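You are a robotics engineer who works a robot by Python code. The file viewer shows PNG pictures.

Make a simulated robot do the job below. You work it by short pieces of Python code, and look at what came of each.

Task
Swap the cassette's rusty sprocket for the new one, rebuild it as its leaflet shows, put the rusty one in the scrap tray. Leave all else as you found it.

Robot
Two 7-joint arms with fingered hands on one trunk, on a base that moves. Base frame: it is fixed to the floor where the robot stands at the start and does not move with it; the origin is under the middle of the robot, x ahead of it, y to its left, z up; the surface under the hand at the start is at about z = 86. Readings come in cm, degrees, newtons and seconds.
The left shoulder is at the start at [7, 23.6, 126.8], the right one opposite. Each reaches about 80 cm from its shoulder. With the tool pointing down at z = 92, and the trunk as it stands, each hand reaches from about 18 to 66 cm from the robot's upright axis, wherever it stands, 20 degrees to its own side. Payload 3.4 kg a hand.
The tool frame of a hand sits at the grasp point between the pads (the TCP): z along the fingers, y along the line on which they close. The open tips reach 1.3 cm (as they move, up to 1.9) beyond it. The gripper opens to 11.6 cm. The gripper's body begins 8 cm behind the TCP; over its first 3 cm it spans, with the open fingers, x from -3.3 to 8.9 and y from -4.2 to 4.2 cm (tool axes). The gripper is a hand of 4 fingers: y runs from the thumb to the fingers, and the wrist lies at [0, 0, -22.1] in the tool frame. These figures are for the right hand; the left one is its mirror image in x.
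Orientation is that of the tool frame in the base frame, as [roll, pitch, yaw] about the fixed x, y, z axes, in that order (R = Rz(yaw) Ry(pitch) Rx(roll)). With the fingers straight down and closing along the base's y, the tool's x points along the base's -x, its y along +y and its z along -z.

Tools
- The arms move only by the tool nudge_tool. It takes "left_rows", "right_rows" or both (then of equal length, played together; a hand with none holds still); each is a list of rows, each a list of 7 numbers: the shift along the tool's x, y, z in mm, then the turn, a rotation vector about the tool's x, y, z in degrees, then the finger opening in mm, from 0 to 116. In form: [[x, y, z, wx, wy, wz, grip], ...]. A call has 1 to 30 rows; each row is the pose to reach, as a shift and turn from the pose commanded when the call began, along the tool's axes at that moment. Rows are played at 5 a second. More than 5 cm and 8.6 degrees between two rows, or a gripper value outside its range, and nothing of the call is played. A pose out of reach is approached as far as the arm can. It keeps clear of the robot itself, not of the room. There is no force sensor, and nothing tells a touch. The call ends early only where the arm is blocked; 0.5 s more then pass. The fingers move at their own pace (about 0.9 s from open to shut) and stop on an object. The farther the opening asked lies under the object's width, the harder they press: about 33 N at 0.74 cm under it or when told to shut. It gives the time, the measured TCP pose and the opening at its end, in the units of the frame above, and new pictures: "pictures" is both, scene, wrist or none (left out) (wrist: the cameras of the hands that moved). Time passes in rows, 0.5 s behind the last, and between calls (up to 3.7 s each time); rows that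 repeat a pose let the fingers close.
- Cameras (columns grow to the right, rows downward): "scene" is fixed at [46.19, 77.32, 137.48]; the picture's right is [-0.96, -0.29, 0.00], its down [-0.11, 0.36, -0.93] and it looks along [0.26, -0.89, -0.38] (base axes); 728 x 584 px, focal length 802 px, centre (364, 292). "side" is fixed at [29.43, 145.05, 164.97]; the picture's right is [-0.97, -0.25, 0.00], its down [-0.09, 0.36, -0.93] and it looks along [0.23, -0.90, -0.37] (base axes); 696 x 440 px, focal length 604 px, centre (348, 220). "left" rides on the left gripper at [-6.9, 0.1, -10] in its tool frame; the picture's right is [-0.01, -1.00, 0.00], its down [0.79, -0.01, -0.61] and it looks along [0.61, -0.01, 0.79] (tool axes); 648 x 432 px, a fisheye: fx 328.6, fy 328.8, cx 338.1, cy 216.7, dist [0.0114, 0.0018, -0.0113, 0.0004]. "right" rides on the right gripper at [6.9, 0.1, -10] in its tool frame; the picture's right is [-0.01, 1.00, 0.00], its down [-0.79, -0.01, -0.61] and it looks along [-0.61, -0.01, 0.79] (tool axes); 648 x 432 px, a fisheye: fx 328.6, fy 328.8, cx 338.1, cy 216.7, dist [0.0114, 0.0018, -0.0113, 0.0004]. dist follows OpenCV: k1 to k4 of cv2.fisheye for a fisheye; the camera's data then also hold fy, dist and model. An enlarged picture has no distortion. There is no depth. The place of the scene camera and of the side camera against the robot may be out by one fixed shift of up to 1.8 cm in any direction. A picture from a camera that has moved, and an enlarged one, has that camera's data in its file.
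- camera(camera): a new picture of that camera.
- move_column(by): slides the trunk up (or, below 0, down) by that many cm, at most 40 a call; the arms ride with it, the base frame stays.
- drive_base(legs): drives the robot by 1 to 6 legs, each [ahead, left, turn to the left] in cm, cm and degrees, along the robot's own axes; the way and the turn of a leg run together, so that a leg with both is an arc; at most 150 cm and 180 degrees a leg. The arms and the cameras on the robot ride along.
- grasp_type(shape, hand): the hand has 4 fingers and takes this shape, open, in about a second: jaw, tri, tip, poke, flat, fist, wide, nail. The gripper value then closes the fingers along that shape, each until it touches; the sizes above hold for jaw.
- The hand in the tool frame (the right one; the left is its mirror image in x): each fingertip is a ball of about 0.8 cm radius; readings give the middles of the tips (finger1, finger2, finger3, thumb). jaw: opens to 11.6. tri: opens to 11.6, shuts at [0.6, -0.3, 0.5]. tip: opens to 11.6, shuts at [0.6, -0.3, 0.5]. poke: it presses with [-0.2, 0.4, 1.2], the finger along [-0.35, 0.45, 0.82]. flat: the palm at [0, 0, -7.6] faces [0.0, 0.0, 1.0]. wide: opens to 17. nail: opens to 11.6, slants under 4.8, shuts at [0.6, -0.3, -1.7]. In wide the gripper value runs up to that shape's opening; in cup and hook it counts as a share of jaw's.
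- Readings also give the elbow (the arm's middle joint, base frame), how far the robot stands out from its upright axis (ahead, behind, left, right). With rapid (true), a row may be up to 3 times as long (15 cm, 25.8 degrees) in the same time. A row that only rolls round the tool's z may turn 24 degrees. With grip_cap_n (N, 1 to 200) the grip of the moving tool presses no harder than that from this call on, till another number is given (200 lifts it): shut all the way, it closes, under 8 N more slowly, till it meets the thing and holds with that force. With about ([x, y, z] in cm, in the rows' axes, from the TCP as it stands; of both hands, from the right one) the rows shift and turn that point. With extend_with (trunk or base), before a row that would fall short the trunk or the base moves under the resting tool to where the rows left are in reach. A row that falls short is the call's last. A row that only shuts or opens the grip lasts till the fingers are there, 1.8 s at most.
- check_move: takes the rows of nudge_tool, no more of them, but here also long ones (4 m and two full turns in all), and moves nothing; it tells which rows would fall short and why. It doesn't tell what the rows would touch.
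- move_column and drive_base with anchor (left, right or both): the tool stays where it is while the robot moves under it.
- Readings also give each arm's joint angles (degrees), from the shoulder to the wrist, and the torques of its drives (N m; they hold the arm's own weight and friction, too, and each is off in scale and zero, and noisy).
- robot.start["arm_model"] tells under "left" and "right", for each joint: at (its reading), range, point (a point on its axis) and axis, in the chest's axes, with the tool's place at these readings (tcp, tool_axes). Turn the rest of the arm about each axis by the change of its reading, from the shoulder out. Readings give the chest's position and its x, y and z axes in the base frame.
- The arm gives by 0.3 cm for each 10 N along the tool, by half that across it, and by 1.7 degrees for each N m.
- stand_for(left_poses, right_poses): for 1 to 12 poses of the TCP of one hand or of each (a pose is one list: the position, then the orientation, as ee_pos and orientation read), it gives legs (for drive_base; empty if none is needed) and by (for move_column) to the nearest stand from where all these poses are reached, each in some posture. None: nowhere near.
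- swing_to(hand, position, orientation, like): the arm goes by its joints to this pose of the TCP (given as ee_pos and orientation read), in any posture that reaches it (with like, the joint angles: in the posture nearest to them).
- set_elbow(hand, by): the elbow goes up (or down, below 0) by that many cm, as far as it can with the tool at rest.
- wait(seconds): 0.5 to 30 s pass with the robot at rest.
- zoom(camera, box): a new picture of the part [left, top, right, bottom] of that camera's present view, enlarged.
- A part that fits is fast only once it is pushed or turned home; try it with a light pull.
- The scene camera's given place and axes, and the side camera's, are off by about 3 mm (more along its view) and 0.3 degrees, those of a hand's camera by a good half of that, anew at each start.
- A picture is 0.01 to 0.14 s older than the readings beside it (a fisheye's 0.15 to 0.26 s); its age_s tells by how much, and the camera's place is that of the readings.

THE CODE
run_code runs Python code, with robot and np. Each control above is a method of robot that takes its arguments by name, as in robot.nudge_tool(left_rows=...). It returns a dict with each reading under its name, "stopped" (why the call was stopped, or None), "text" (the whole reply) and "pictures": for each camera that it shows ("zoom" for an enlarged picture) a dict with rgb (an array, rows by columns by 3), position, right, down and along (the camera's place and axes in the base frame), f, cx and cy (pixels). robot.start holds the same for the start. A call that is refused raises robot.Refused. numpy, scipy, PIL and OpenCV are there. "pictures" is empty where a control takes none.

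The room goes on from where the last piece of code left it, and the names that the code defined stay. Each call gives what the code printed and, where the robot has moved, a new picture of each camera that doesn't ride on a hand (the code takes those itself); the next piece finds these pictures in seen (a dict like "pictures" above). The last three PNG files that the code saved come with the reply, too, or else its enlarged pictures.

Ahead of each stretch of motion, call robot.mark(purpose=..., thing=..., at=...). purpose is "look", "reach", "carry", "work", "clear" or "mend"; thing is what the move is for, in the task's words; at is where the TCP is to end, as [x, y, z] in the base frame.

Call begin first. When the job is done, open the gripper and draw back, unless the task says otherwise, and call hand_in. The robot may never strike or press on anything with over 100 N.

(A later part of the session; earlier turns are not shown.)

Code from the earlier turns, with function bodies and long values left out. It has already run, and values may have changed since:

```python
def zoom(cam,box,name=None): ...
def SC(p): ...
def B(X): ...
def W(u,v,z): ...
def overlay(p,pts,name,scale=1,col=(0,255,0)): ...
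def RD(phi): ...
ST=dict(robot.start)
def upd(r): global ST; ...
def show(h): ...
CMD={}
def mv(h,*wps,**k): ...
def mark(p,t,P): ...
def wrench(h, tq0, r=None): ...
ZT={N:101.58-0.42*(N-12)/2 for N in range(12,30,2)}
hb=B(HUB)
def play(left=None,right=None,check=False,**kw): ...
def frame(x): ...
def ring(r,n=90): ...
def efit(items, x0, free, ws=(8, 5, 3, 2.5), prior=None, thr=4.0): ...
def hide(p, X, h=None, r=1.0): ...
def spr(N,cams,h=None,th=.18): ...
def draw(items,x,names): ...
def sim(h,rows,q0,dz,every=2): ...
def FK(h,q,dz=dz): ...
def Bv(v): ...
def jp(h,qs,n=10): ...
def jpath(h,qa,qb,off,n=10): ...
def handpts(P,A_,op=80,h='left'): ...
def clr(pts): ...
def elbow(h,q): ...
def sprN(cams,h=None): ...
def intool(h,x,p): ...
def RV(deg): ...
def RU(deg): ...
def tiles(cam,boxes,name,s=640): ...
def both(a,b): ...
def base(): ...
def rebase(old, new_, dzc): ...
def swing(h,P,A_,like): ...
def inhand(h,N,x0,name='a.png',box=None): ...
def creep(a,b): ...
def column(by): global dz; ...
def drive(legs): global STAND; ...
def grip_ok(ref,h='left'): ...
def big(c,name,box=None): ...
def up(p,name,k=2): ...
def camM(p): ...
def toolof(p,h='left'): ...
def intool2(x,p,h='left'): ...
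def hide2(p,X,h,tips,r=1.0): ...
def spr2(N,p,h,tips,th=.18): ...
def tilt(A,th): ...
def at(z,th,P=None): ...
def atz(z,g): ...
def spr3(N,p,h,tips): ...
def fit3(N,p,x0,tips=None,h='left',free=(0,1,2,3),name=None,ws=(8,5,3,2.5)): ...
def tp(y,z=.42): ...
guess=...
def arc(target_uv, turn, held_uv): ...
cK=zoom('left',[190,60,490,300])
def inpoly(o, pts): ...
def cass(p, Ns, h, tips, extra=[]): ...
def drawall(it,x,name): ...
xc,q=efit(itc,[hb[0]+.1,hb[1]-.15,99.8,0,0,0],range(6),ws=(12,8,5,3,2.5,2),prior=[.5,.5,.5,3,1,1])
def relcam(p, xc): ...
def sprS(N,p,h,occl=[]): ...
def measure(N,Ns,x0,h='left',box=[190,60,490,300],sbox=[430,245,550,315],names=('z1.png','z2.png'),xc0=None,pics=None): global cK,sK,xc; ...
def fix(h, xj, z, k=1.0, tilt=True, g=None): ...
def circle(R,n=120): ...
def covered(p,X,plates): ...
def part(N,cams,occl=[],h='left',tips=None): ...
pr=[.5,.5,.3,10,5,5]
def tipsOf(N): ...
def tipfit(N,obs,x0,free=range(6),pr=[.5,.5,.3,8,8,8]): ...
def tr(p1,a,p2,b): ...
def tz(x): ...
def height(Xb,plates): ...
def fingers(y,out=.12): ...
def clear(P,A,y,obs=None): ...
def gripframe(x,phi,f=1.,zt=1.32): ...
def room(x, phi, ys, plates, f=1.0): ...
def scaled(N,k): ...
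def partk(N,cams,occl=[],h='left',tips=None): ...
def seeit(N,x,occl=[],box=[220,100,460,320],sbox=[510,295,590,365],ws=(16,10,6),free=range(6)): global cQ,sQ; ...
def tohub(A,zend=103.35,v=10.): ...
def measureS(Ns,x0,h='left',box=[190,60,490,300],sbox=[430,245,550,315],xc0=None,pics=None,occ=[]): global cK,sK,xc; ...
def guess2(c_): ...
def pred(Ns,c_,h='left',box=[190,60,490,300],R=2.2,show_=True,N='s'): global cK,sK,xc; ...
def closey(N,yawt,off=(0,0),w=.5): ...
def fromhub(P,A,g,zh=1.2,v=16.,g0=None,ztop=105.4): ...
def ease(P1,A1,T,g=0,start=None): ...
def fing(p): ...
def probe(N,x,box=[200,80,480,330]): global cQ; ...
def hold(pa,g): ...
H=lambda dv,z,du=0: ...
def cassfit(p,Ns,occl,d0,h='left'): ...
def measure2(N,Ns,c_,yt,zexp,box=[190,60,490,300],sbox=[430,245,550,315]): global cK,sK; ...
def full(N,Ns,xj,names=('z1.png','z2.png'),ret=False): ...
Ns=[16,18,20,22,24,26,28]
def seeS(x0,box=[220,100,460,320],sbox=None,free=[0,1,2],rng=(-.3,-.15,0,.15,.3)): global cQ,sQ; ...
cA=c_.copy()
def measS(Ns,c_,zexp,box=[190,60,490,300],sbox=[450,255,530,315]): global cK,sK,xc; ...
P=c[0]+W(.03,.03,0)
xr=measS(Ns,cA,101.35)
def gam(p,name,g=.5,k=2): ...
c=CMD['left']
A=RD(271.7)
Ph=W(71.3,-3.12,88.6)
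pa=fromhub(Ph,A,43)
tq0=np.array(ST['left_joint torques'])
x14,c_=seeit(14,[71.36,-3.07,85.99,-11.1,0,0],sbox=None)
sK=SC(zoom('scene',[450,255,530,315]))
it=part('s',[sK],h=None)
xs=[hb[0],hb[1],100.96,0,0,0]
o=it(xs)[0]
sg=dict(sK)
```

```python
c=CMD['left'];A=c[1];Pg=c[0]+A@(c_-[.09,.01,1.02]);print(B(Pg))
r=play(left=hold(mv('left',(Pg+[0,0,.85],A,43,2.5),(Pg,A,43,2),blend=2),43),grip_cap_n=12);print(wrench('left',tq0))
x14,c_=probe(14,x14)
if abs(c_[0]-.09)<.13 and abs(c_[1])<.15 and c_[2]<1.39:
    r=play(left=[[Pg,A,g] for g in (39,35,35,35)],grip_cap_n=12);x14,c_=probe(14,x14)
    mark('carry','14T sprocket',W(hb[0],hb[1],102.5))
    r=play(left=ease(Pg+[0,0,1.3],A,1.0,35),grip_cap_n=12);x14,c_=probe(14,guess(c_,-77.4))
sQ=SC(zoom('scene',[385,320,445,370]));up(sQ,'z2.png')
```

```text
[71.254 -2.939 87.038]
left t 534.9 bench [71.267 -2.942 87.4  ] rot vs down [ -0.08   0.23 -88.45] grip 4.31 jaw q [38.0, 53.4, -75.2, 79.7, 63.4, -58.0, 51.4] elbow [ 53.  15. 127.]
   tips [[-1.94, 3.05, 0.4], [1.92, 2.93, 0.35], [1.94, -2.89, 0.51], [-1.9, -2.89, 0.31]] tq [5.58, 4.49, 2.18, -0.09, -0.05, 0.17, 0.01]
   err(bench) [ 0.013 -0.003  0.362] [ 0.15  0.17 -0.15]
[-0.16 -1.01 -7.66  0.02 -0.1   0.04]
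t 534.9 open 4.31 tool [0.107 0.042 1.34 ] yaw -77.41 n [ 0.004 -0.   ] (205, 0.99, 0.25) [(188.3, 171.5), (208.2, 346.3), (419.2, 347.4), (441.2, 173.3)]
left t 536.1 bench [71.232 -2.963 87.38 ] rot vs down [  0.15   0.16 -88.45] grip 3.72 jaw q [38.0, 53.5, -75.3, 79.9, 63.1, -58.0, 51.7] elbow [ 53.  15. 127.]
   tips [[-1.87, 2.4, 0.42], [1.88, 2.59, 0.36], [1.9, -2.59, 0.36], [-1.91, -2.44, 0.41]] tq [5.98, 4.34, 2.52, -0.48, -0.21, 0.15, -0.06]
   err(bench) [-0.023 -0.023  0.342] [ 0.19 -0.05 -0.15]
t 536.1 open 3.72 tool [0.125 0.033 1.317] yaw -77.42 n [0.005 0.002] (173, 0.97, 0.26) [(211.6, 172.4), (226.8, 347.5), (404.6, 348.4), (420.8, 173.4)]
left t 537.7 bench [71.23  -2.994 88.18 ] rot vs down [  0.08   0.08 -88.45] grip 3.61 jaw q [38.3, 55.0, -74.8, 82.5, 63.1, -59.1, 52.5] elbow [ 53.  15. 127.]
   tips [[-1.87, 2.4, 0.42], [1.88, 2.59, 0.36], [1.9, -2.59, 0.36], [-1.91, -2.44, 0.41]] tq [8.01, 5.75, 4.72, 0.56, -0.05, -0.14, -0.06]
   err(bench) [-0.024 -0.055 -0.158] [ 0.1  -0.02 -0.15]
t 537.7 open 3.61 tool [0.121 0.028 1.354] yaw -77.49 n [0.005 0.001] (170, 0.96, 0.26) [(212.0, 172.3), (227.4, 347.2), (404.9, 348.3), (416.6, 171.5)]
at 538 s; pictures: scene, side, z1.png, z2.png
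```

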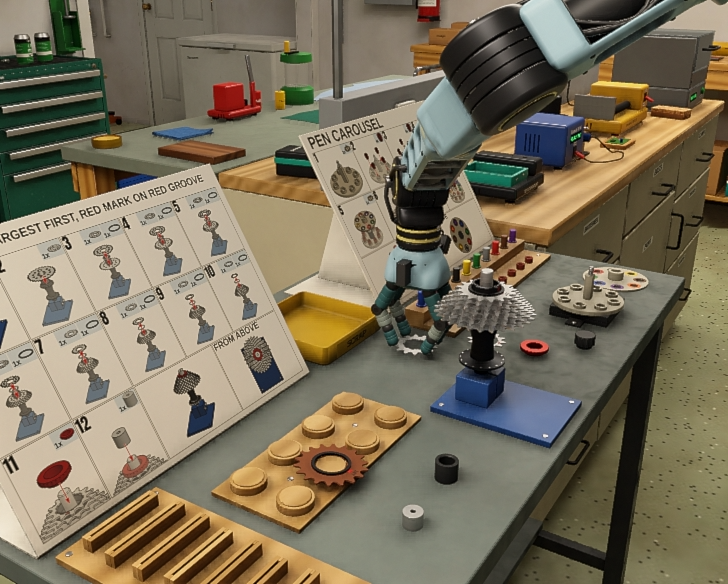

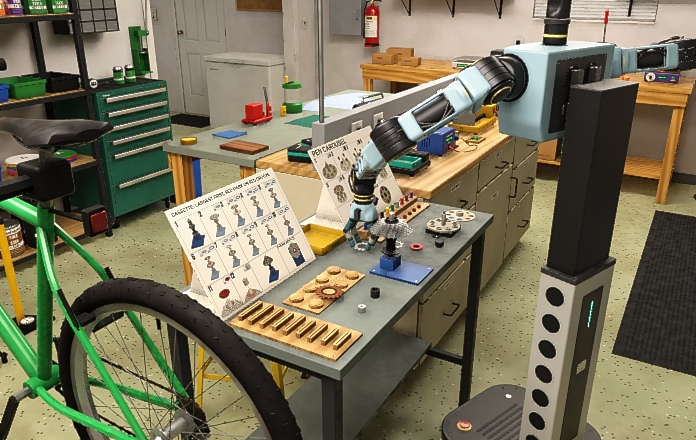

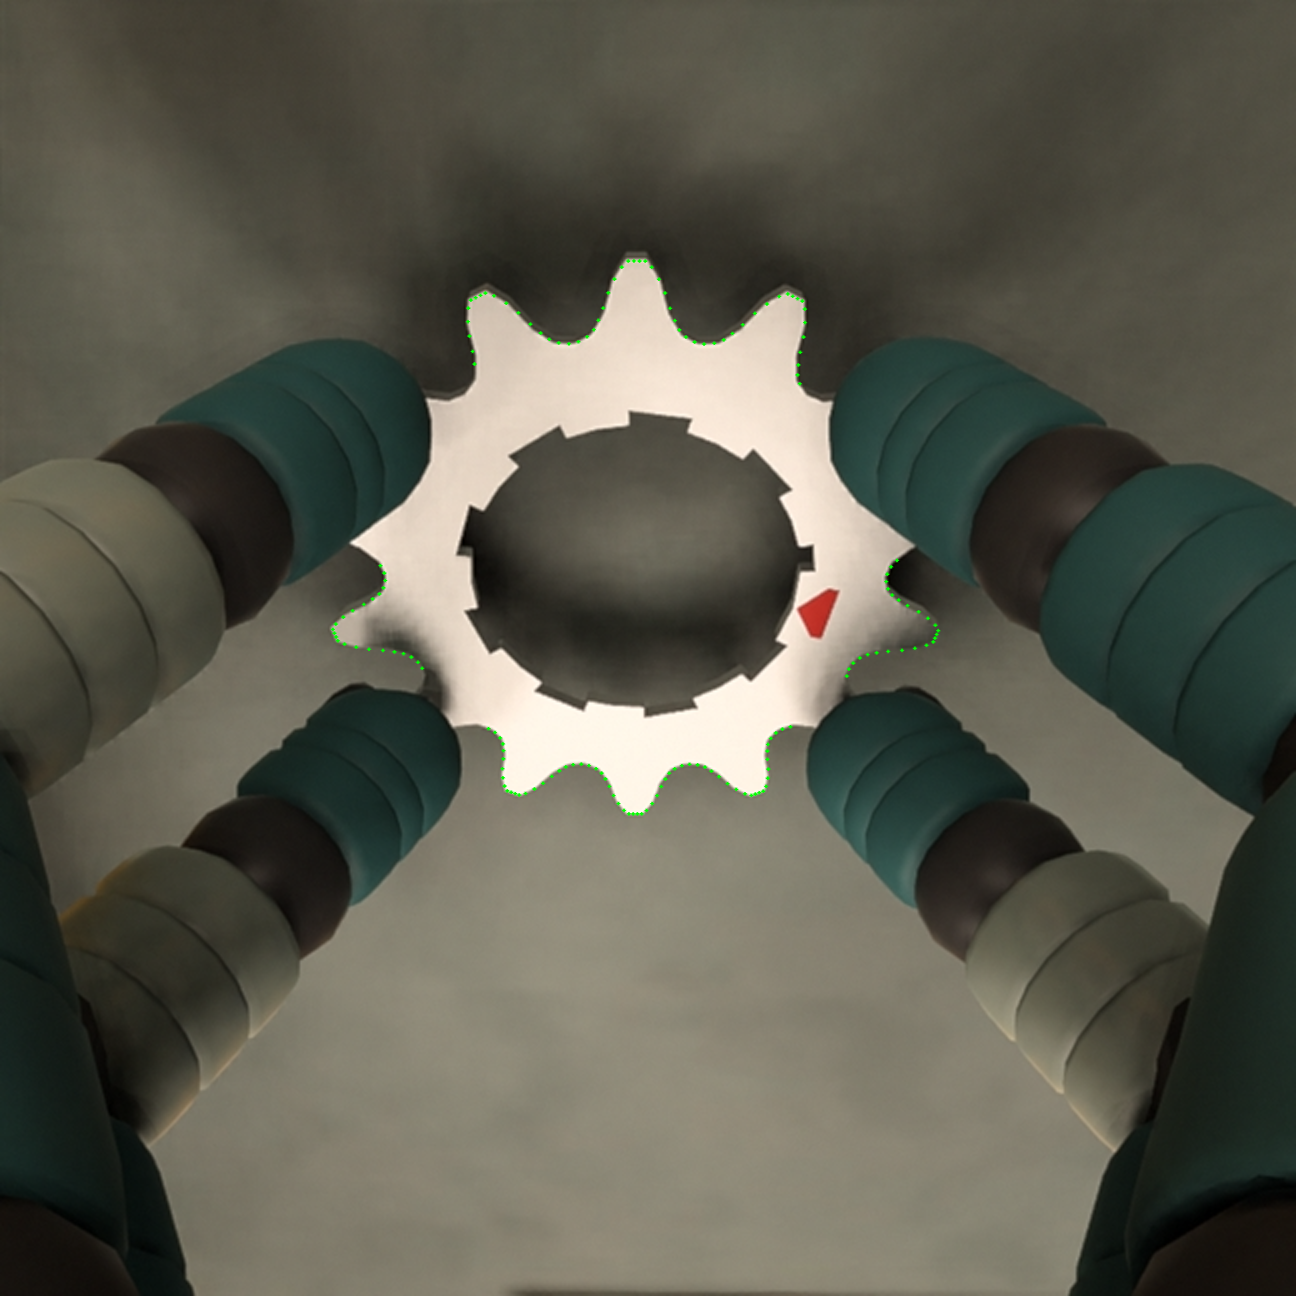

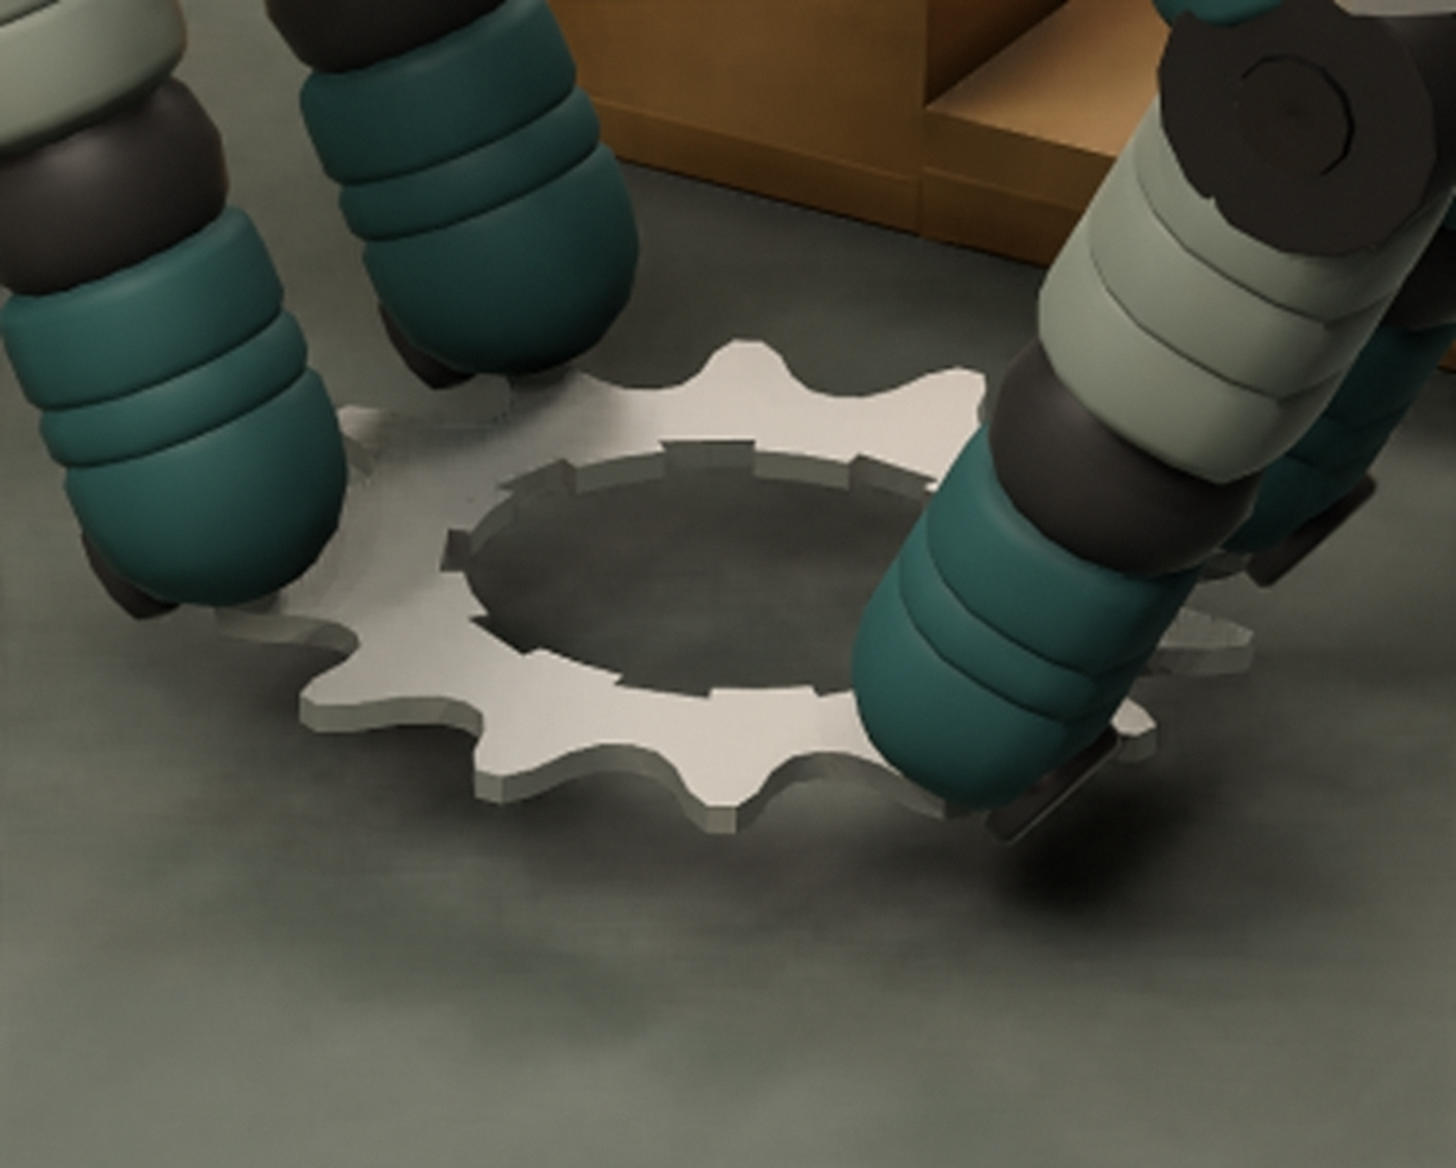

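```python
c14=c_.copy();c=CMD['left'];b=B(c[0]);AH=RD(282.6);off=AH@np.array([c14[0]-.09-.05,c14[1],0])
d=np.array([b[0]-hb[0],b[1]-hb[1]]);L=np.linalg.norm(d);d/=L
H=lambda s,z:W(hb[0]+d[0]*s,hb[1]+d[1]*s,z)-off
pa=hold(mv('left',(H(L,92.5),AH,35),v=4,w=20,blend=3),35)
r=play(left=pa,grip_cap_n=12);x14,c_=probe(14,guess(c14,-77.5))
if abs(c_[2]-1.365)<.035 and ST['left_grip_width']>3.55:
    pa=hold(mv('left',(H(14.7,102.8),AH,35),(H(7.5,105.7),AH,35),(H(0,105.7),AH,35),(H(0,105.2),AH,35,2),(H(0,103.5),AH,35,3),(H(0,103.4),AH,35,.4),v=7,blend=4),35)
    print(len(pa),play(left=pa,check=True)[:40],[clear(q[0],q[1],2.5)['cass'] for q in pa])
    r=play(left=pa,grip_cap_n=12);tq0=np.array(ST['left_joint torques'])
    xj=measure2(14,Ns,c_,-77.5,101.98);xf=full(14,Ns,xj)
```

```text
left t 540.0 bench [71.139 -2.968 92.43 ] rot vs down [  0.05   0.24 -77.65] grip 3.65 jaw q [41.3, 60.3, -74.2, 90.9, 65.0, -63.9, 65.3] elbow [ 53.  17. 129.]
   tips [[-1.95, 2.63, 0.42], [1.88, 2.59, 0.36], [1.82, -2.67, 0.51], [-1.91, -2.44, 0.41]] tq [8.52, 5.59, 4.9, -0.01, -0.09, -0.15, -0.06]
   err(bench) [-0.083 -0.041 -0.07 ] [ 0.21  0.09 -0.25]
t 540.0 open 3.65 tool [0.137 0.039 1.436] yaw -77.15 n [ 0.009 -0.   ] (173, 0.97, 0.26) [(210.5, 172.8), (226.5, 346.9), (404.8, 348.2), (420.4, 175.7)]
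at 540 s; pictures: scene, side, z1.png
```

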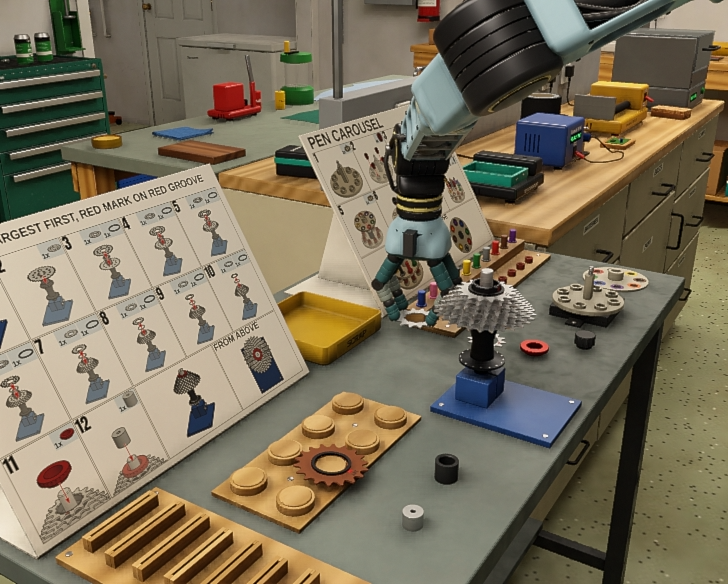

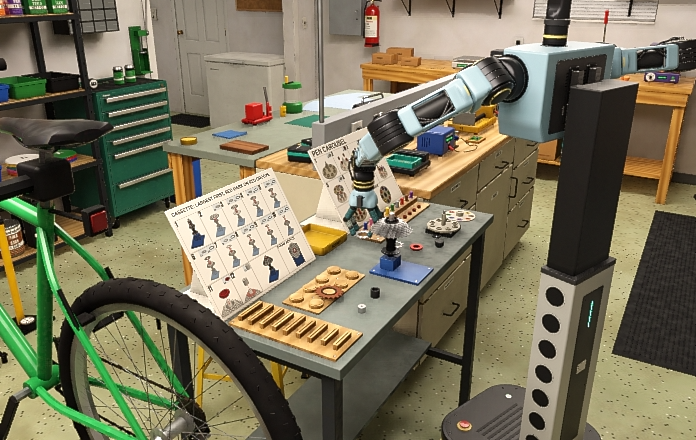

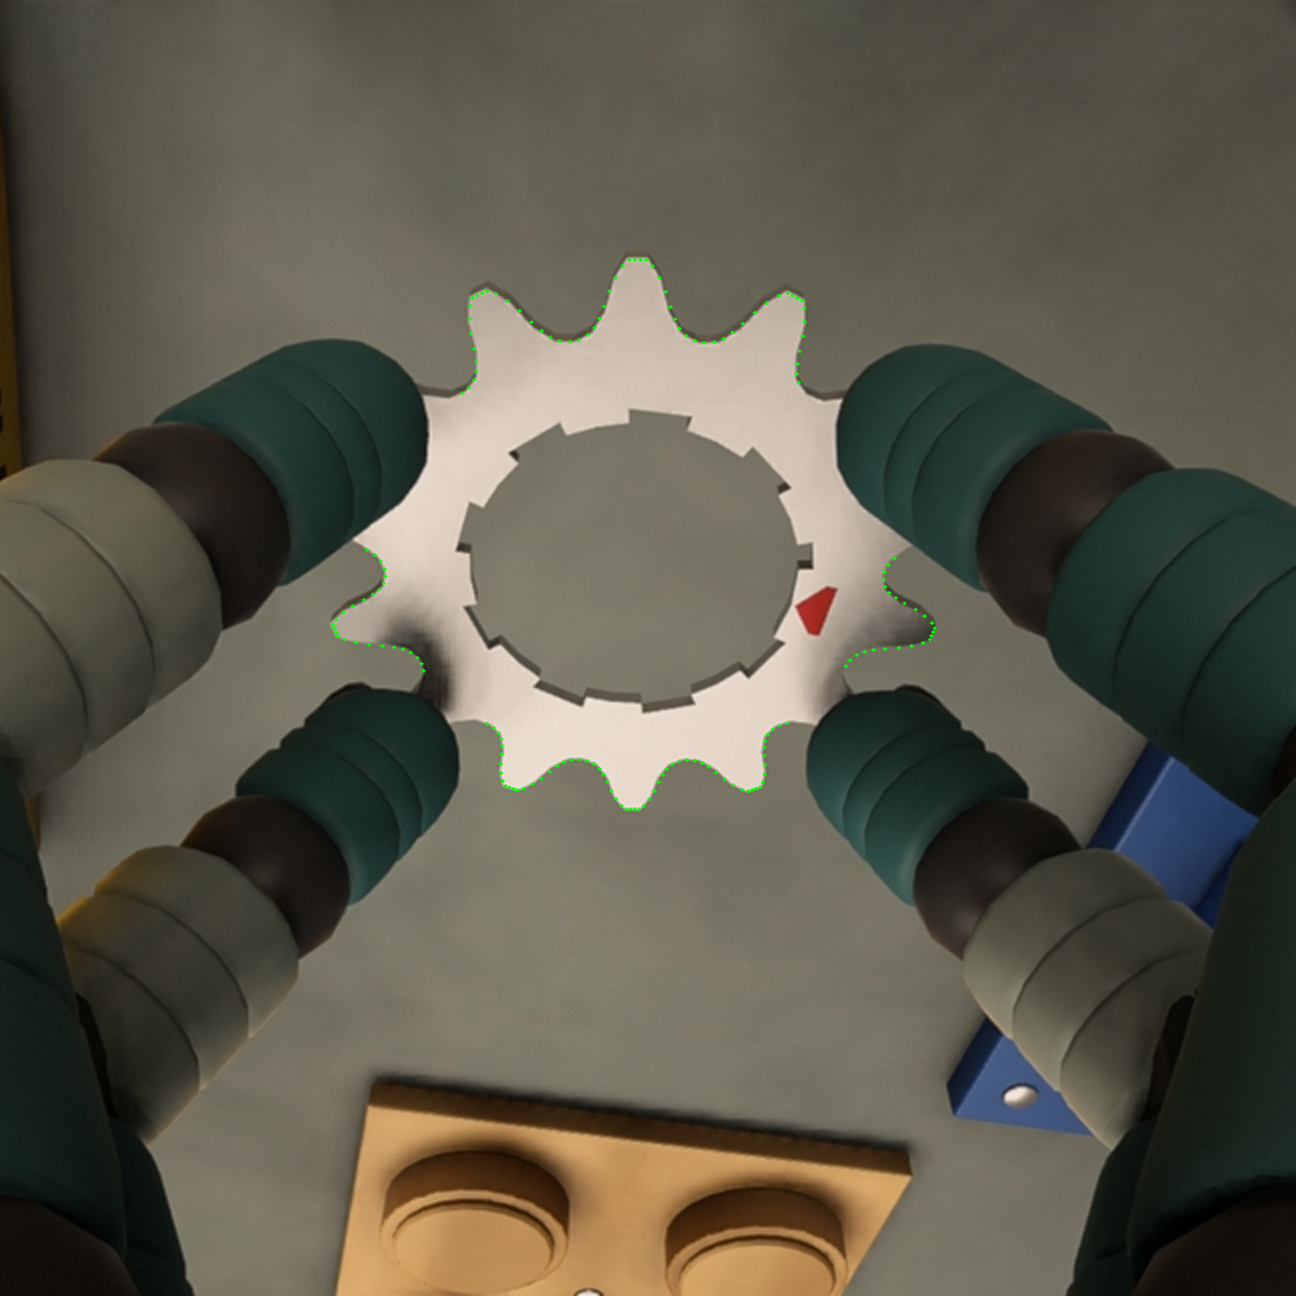

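```python
for i in range(2):
    upd(robot.wait(seconds=.6));x14,c_=probe(14,guess(c_,-77.2))
sQ=SC(zoom('scene',[388,292,448,342]));gam(sQ,'z2.png',.7)
```

```text
t 540.6 open 3.59 tool [0.128 0.053 1.446] yaw -77.20 n [0.001 0.   ] (173, 0.97, 0.28) [(210.5, 172.2), (226.5, 346.3), (403.8, 348.2), (418.4, 174.7)]
t 541.2 open 3.27 tool [-0.229  0.238  1.725] yaw -74.28 n [0.308 0.063] (20, 0.75, 0.12) [(226.5, 173.7), (242.4, 347.4), (387.7, 348.5), (412.6, 173.0)]
at 541 s; pictures: scene, side, z1.png, z2.png
```

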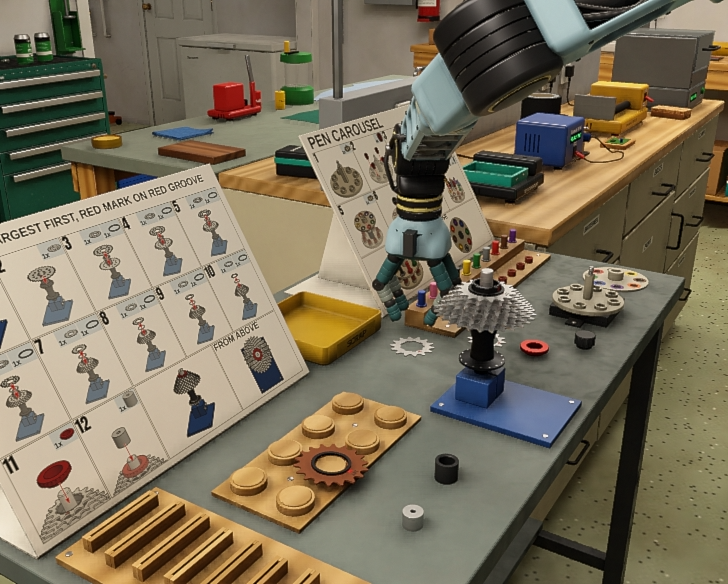

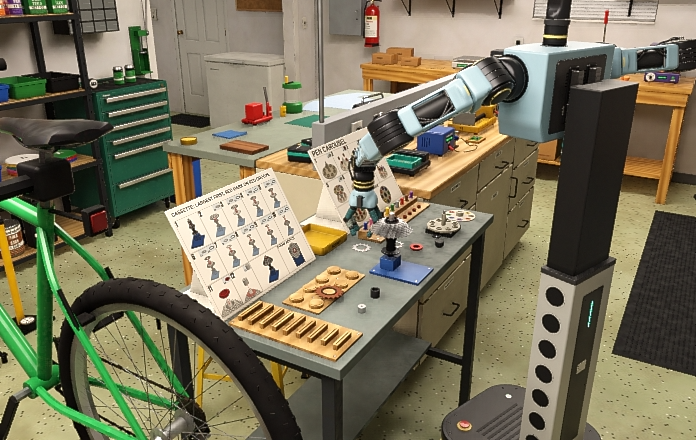

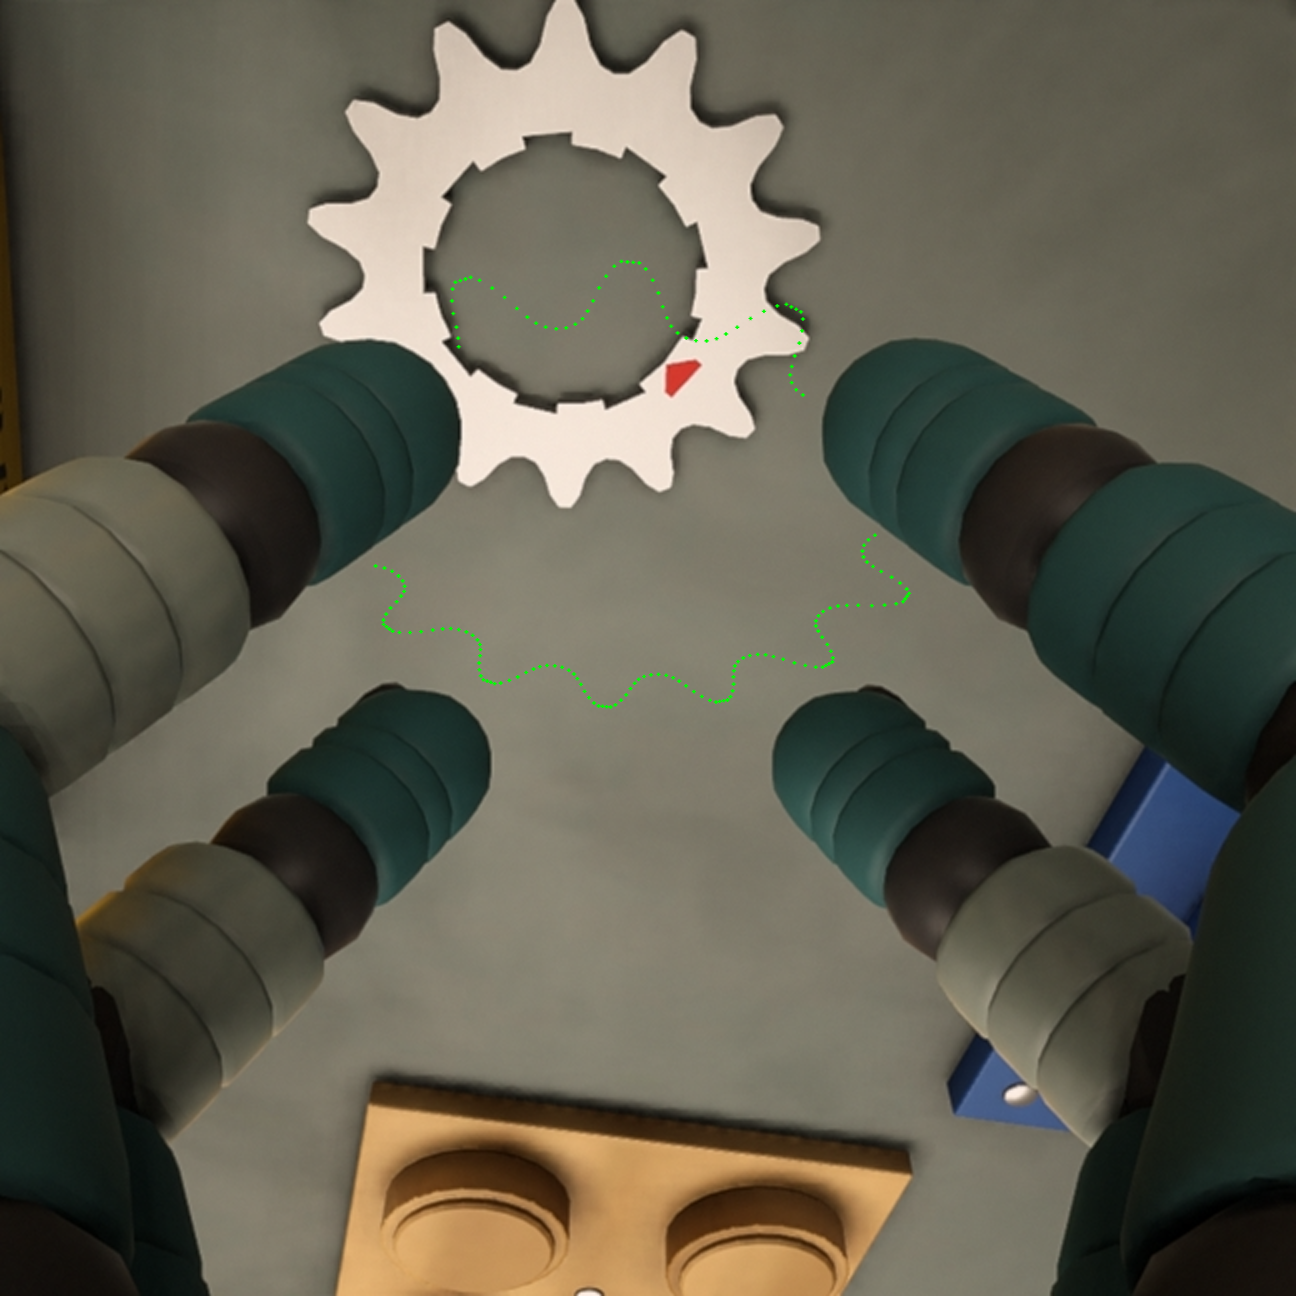

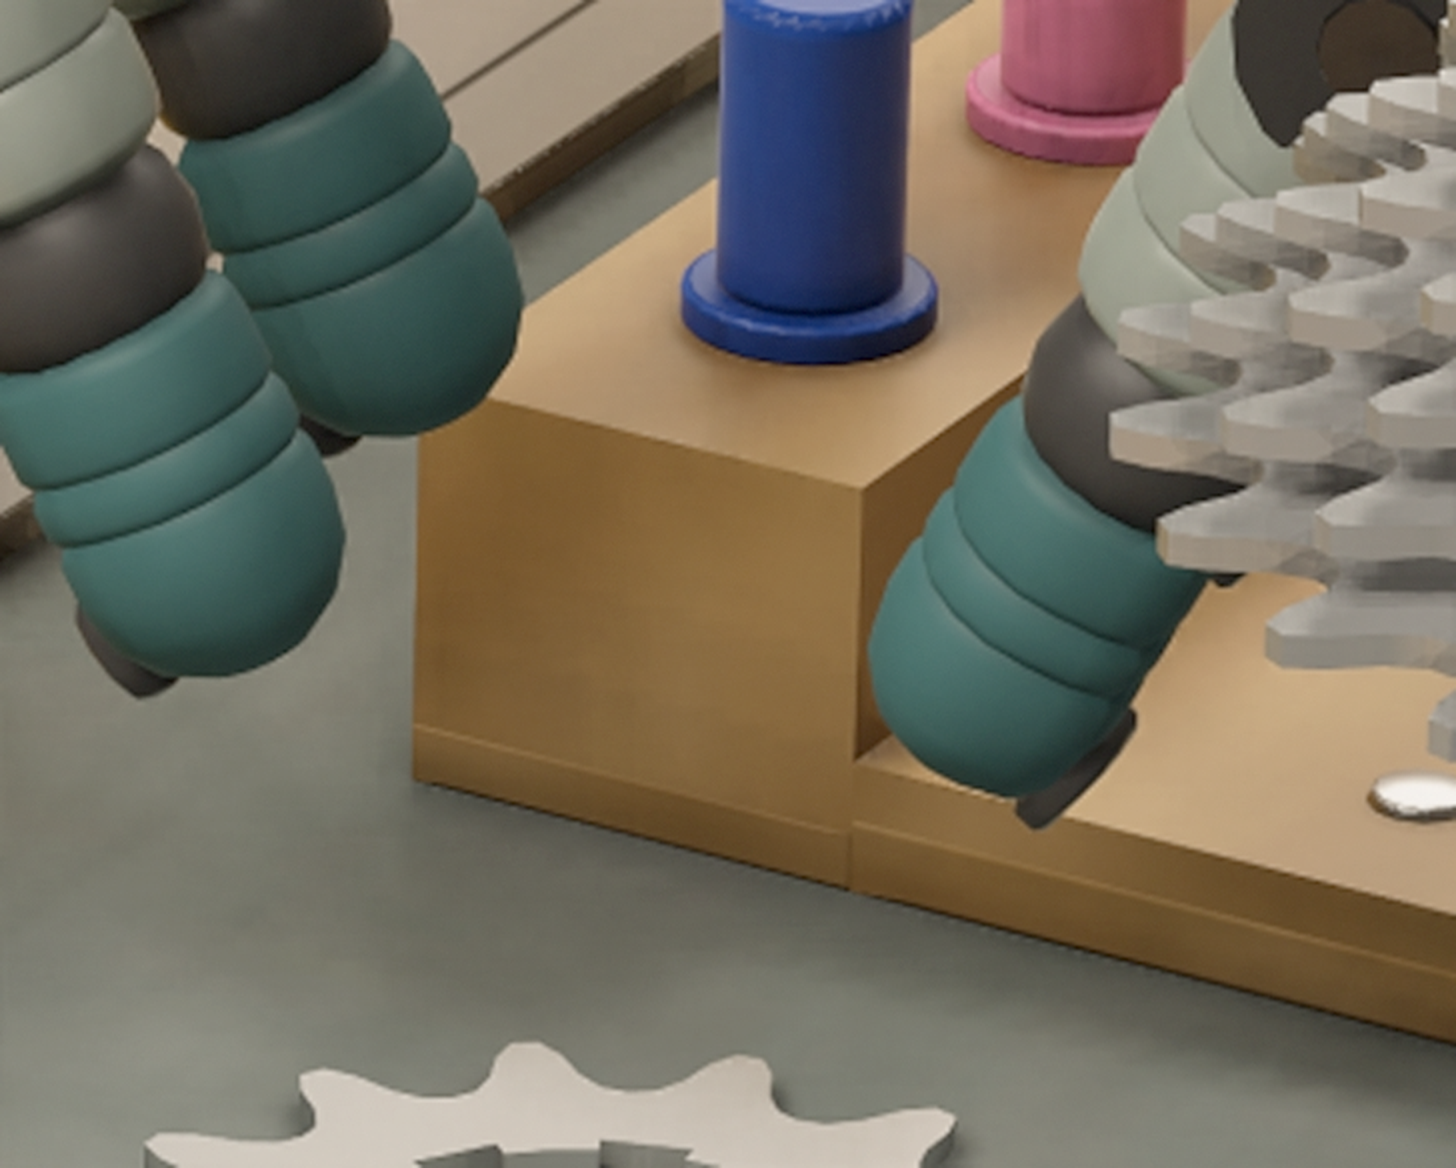

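```python
sQ=SC(zoom('scene',[375,315,450,375]))
it=part(14,[sQ],h='left');res=[]
for v in (-5.2,-4.5,-3.8):
    for u in (71.7,72.3):
        for yw in (-43,-35,-27):
            x,q=efit(it,[u,v,85.93,yw,0,0],[0,1,3],ws=(24,16,10,6,4,3),prior=pr);res.append((q[0]*q[1],x,q))
res.sort(key=lambda t:-t[0]);print([(r_[1].round(2),r_[2]) for r_ in res[:3]]);x14=res[0][1];draw(it,x14,['z2.png'])
x14,c_=seeit(14,x14,box=[200,40,420,240],sbox=None);show('left')
```

```text
[(array([ 72.29,  -3.97,  85.93, -27.82,   0.  ,   0.  ]), (381, 0.95, 0.26)), (array([ 72.29,  -3.97,  85.93, -27.82,   0.  ,   0.  ]), (381, 0.95, 0.26)), (array([ 72.29,  -3.97,  85.93, -27.82,   0.  ,   0.  ]), (381, 0.94, 0.26))]
[ 72.35  -3.84  86.16 -27.76   0.01   0.01] (241, 0.98, 0.26) tool [-1.009  0.9    6.413] yaw -50.0 normal [ 0.005 -0.001]
left t 541.2 bench [71.127 -2.961 92.42 ] rot vs down [  0.05   0.24 -77.65] grip 3.27 jaw q [41.3, 60.3, -74.2, 90.9, 65.0, -63.9, 65.3] elbow [ 53.  17. 129.]
   tips [[-1.8, 2.49, 0.56], [1.89, 2.39, 0.56], [1.84, -2.43, 0.48], [-1.93, -2.5, 0.53]] tq [7.89, 5.7, 5.08, 0.64, -0.11, -0.13, 0.01]
at 541 s; pictures: z2.png, z1.png
```

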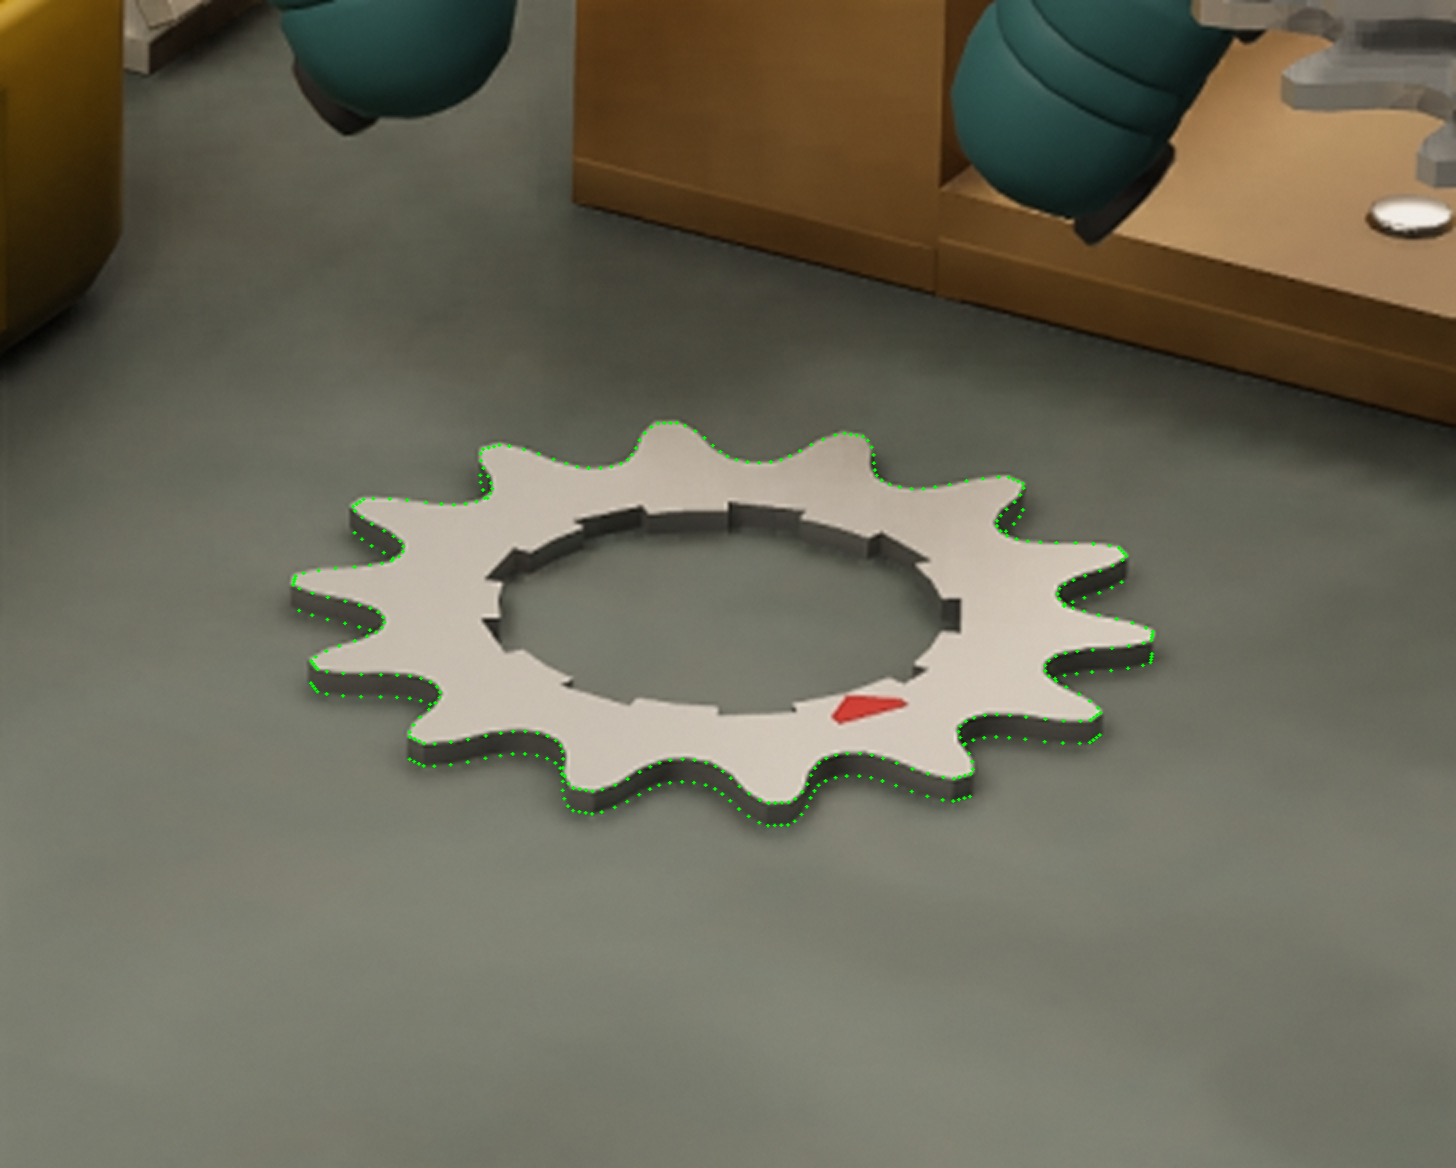

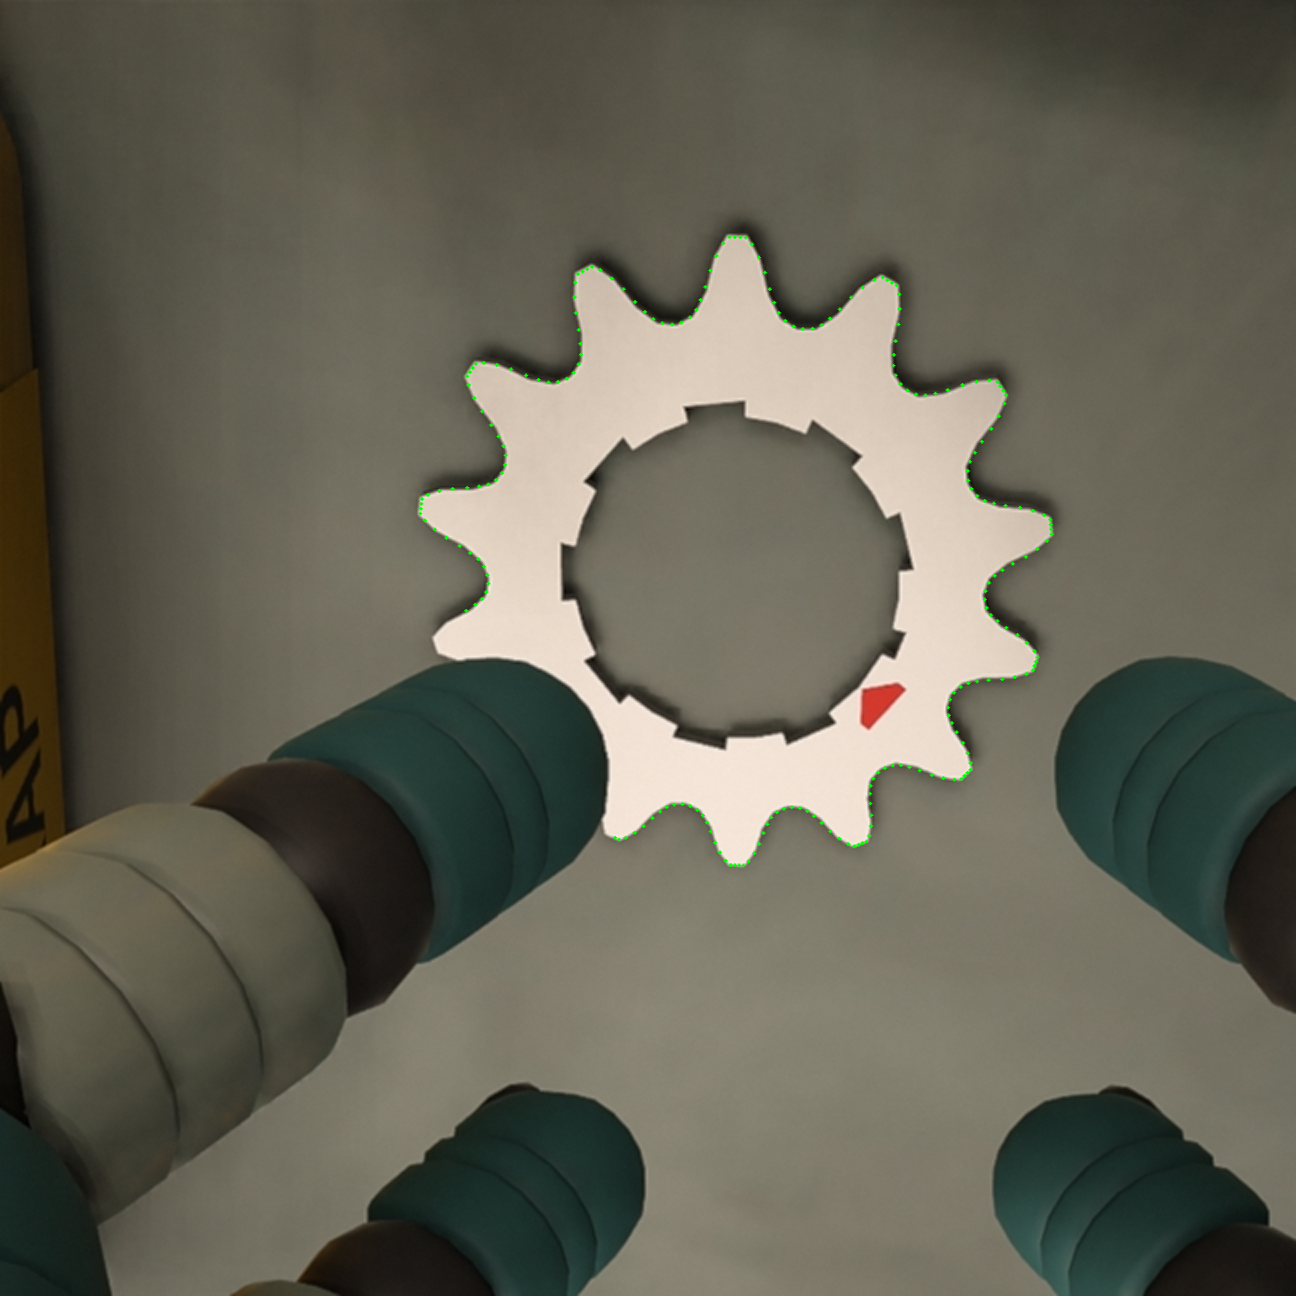

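```python
A=RD(283);Ph=W(72.3,-3.95,88.5)-A@[.1,0,0]
mark('mend','14T sprocket',Ph-[0,0,1.2])
r=play(left=mv('left',(Ph+[0,0,1.],A,43,8),(Ph,A,43,4),blend=2),grip_cap_n=30);tq0=np.array(ST['left_joint torques'])
x14[2]=85.95;x14,c_=probe(14,x14)
c=CMD['left'];Pg=c[0]+A@(c_-[.05,.01,1.05]);print(B(Pg))
r=play(left=hold(mv('left',(Pg+[0,0,.85],A,43,2.5),(Pg,A,43,2),blend=2),43),grip_cap_n=30);print(wrench('left',tq0))
x14,c_=probe(14,x14)
if abs(c_[0]-.06)<.13 and abs(c_[1])<.15 and c_[2]<1.39:
    r=play(left=[[Pg,A,g] for g in (38,34,34,34)],grip_cap_n=30);x14,c_=probe(14,x14)
    mark('carry','14T sprocket',W(hb[0],hb[1],102.5))
    r=play(left=ease(Pg+[0,0,.9],A,1.0,34),grip_cap_n=30);x14,c_=probe(14,guess(c_,-49.3))
    for i in range(4):
        upd(robot.wait(seconds=.5));x14,c_=probe(14,guess(c_,-49.3))
```

```text
left t 542.7 bench [72.377 -4.243 88.42 ] rot vs down [ -0.22  -0.1  -77.35] grip 4.16 jaw q [39.9, 52.6, -74.6, 79.6, 64.0, -60.2, 62.5] elbow [ 54.  14. 127.]
   tips [[-1.89, 2.88, 0.51], [1.92, 2.91, 0.52], [1.87, -2.86, 0.42], [-1.85, -2.95, 0.57]] tq [8.57, 4.96, 4.65, 0.37, -0.11, 0.0, -0.04]
   err(bench) [ 0.054 -0.195 -0.08 ] [-0.2   0.11 -0.35]
t 542.7 open 4.16 tool [ 0.409 -0.023  2.522] yaw -49.51 n [-0.002 -0.001] (219, 0.97, 0.25) [(193.1, 171.8), (209.4, 346.1), (420.4, 347.4), (442.5, 171.8)]
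[72.21  -3.705 87.028]
left t 543.9 bench [72.161 -3.991 87.26 ] rot vs down [ -0.22  -0.1  -77.35] grip 4.21 jaw q [39.0, 51.5, -74.6, 77.2, 64.0, -58.8, 61.4] elbow [ 54.  14. 126.]
   tips [[-1.89, 2.88, 0.51], [1.91, 3.02, 0.52], [1.87, -2.86, 0.42], [-1.85, -2.95, 0.57]] tq [4.99, 3.19, 2.14, -0.37, 0.12, 0.22, -0.09]
   err(bench) [-0.048 -0.286  0.232] [-0.2   0.11 -0.35]
[  0.66  -1.21 -11.02  -0.07   0.06  -0.04]
t 543.9 open 4.21 tool [0.07  0.068 1.366] yaw -49.48 n [-0.002 -0.001] (202, 0.99, 0.25) [(192.6, 171.0), (208.6, 345.7), (420.0, 347.4), (442.5, 171.4)]
left t 545.5 bench [72.162 -4.032 87.22 ] rot vs down [  0.02  -0.15 -77.25] grip 3.71 jaw q [39.1, 51.4, -74.7, 77.4, 63.7, -58.8, 61.7] elbow [ 54.  14. 126.]
   tips [[-1.87, 2.46, 0.4], [1.84, 2.43, 0.33], [1.94, -2.55, 0.38], [-1.9, -2.47, 0.37]] tq [5.99, 4.97, 2.02, -0.3, -0.07, 0.27, -0.1]
   err(bench) [-0.047 -0.328  0.192] [-0.1  -0.1  -0.25]
t 545.5 open 3.71 tool [0.099 0.026 1.306] yaw -49.75 n [0.001 0.   ] (163, 0.99, 0.26) [(212.5, 172.2), (228.4, 347.4), (405.5, 349.1), (419.6, 171.0)]
left t 546.8 bench [72.162 -3.846 87.79 ] rot vs down [ -0.13  -0.17 -77.25] grip 3.67 jaw q [39.1, 52.5, -74.4, 78.9, 63.8, -59.3, 62.0] elbow [ 54.  14. 126.]
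   tips [[-1.87, 2.46, 0.4], [1.84, 2.43, 0.33], [1.94, -2.55, 0.38], [-1.9, -2.47, 0.37]] tq [8.79, 4.96, 4.81, 0.04, -0.01, -0.22, -0.06]
   err(bench) [-0.047 -0.141 -0.138] [-0.2   0.01 -0.25]
t 546.8 open 3.67 tool [0.101 0.033 1.322] yaw -49.71 n [0.003 0.003] (163, 0.98, 0.25) [(212.5, 172.1), (228.4, 347.4), (405.4, 348.8), (419.6, 171.1)]
t 547.3 open 3.7 tool [0.105 0.035 1.329] yaw -49.72 n [0.003 0.003] (163, 0.99, 0.25) [(212.4, 172.1), (228.4, 347.5), (405.4, 349.2), (419.5, 171.1)]
t 547.8 open 3.7 tool [0.105 0.035 1.331] yaw -49.74 n [0.002 0.004] (163, 0.99, 0.25) [(212.4, 172.2), (228.2, 347.7), (405.3, 349.3), (419.5, 171.4)]
t 548.3 open 3.7 tool [0.102 0.035 1.326] yaw -49.74 n [0.003 0.004] (163, 0.99, 0.25) [(212.5, 172.4), (228.4, 347.4), (405.4, 349.4), (419.6, 171.2)]
t 548.8 open 3.7 tool [0.105 0.035 1.333] yaw -49.74 n [0.002 0.004] (163, 0.99, 0.25) [(212.5, 172.2), (228.2, 347.5), (405.5, 349.2), (419.6, 171.3)]
at 549 s; pictures: scene, side, z1.png
```

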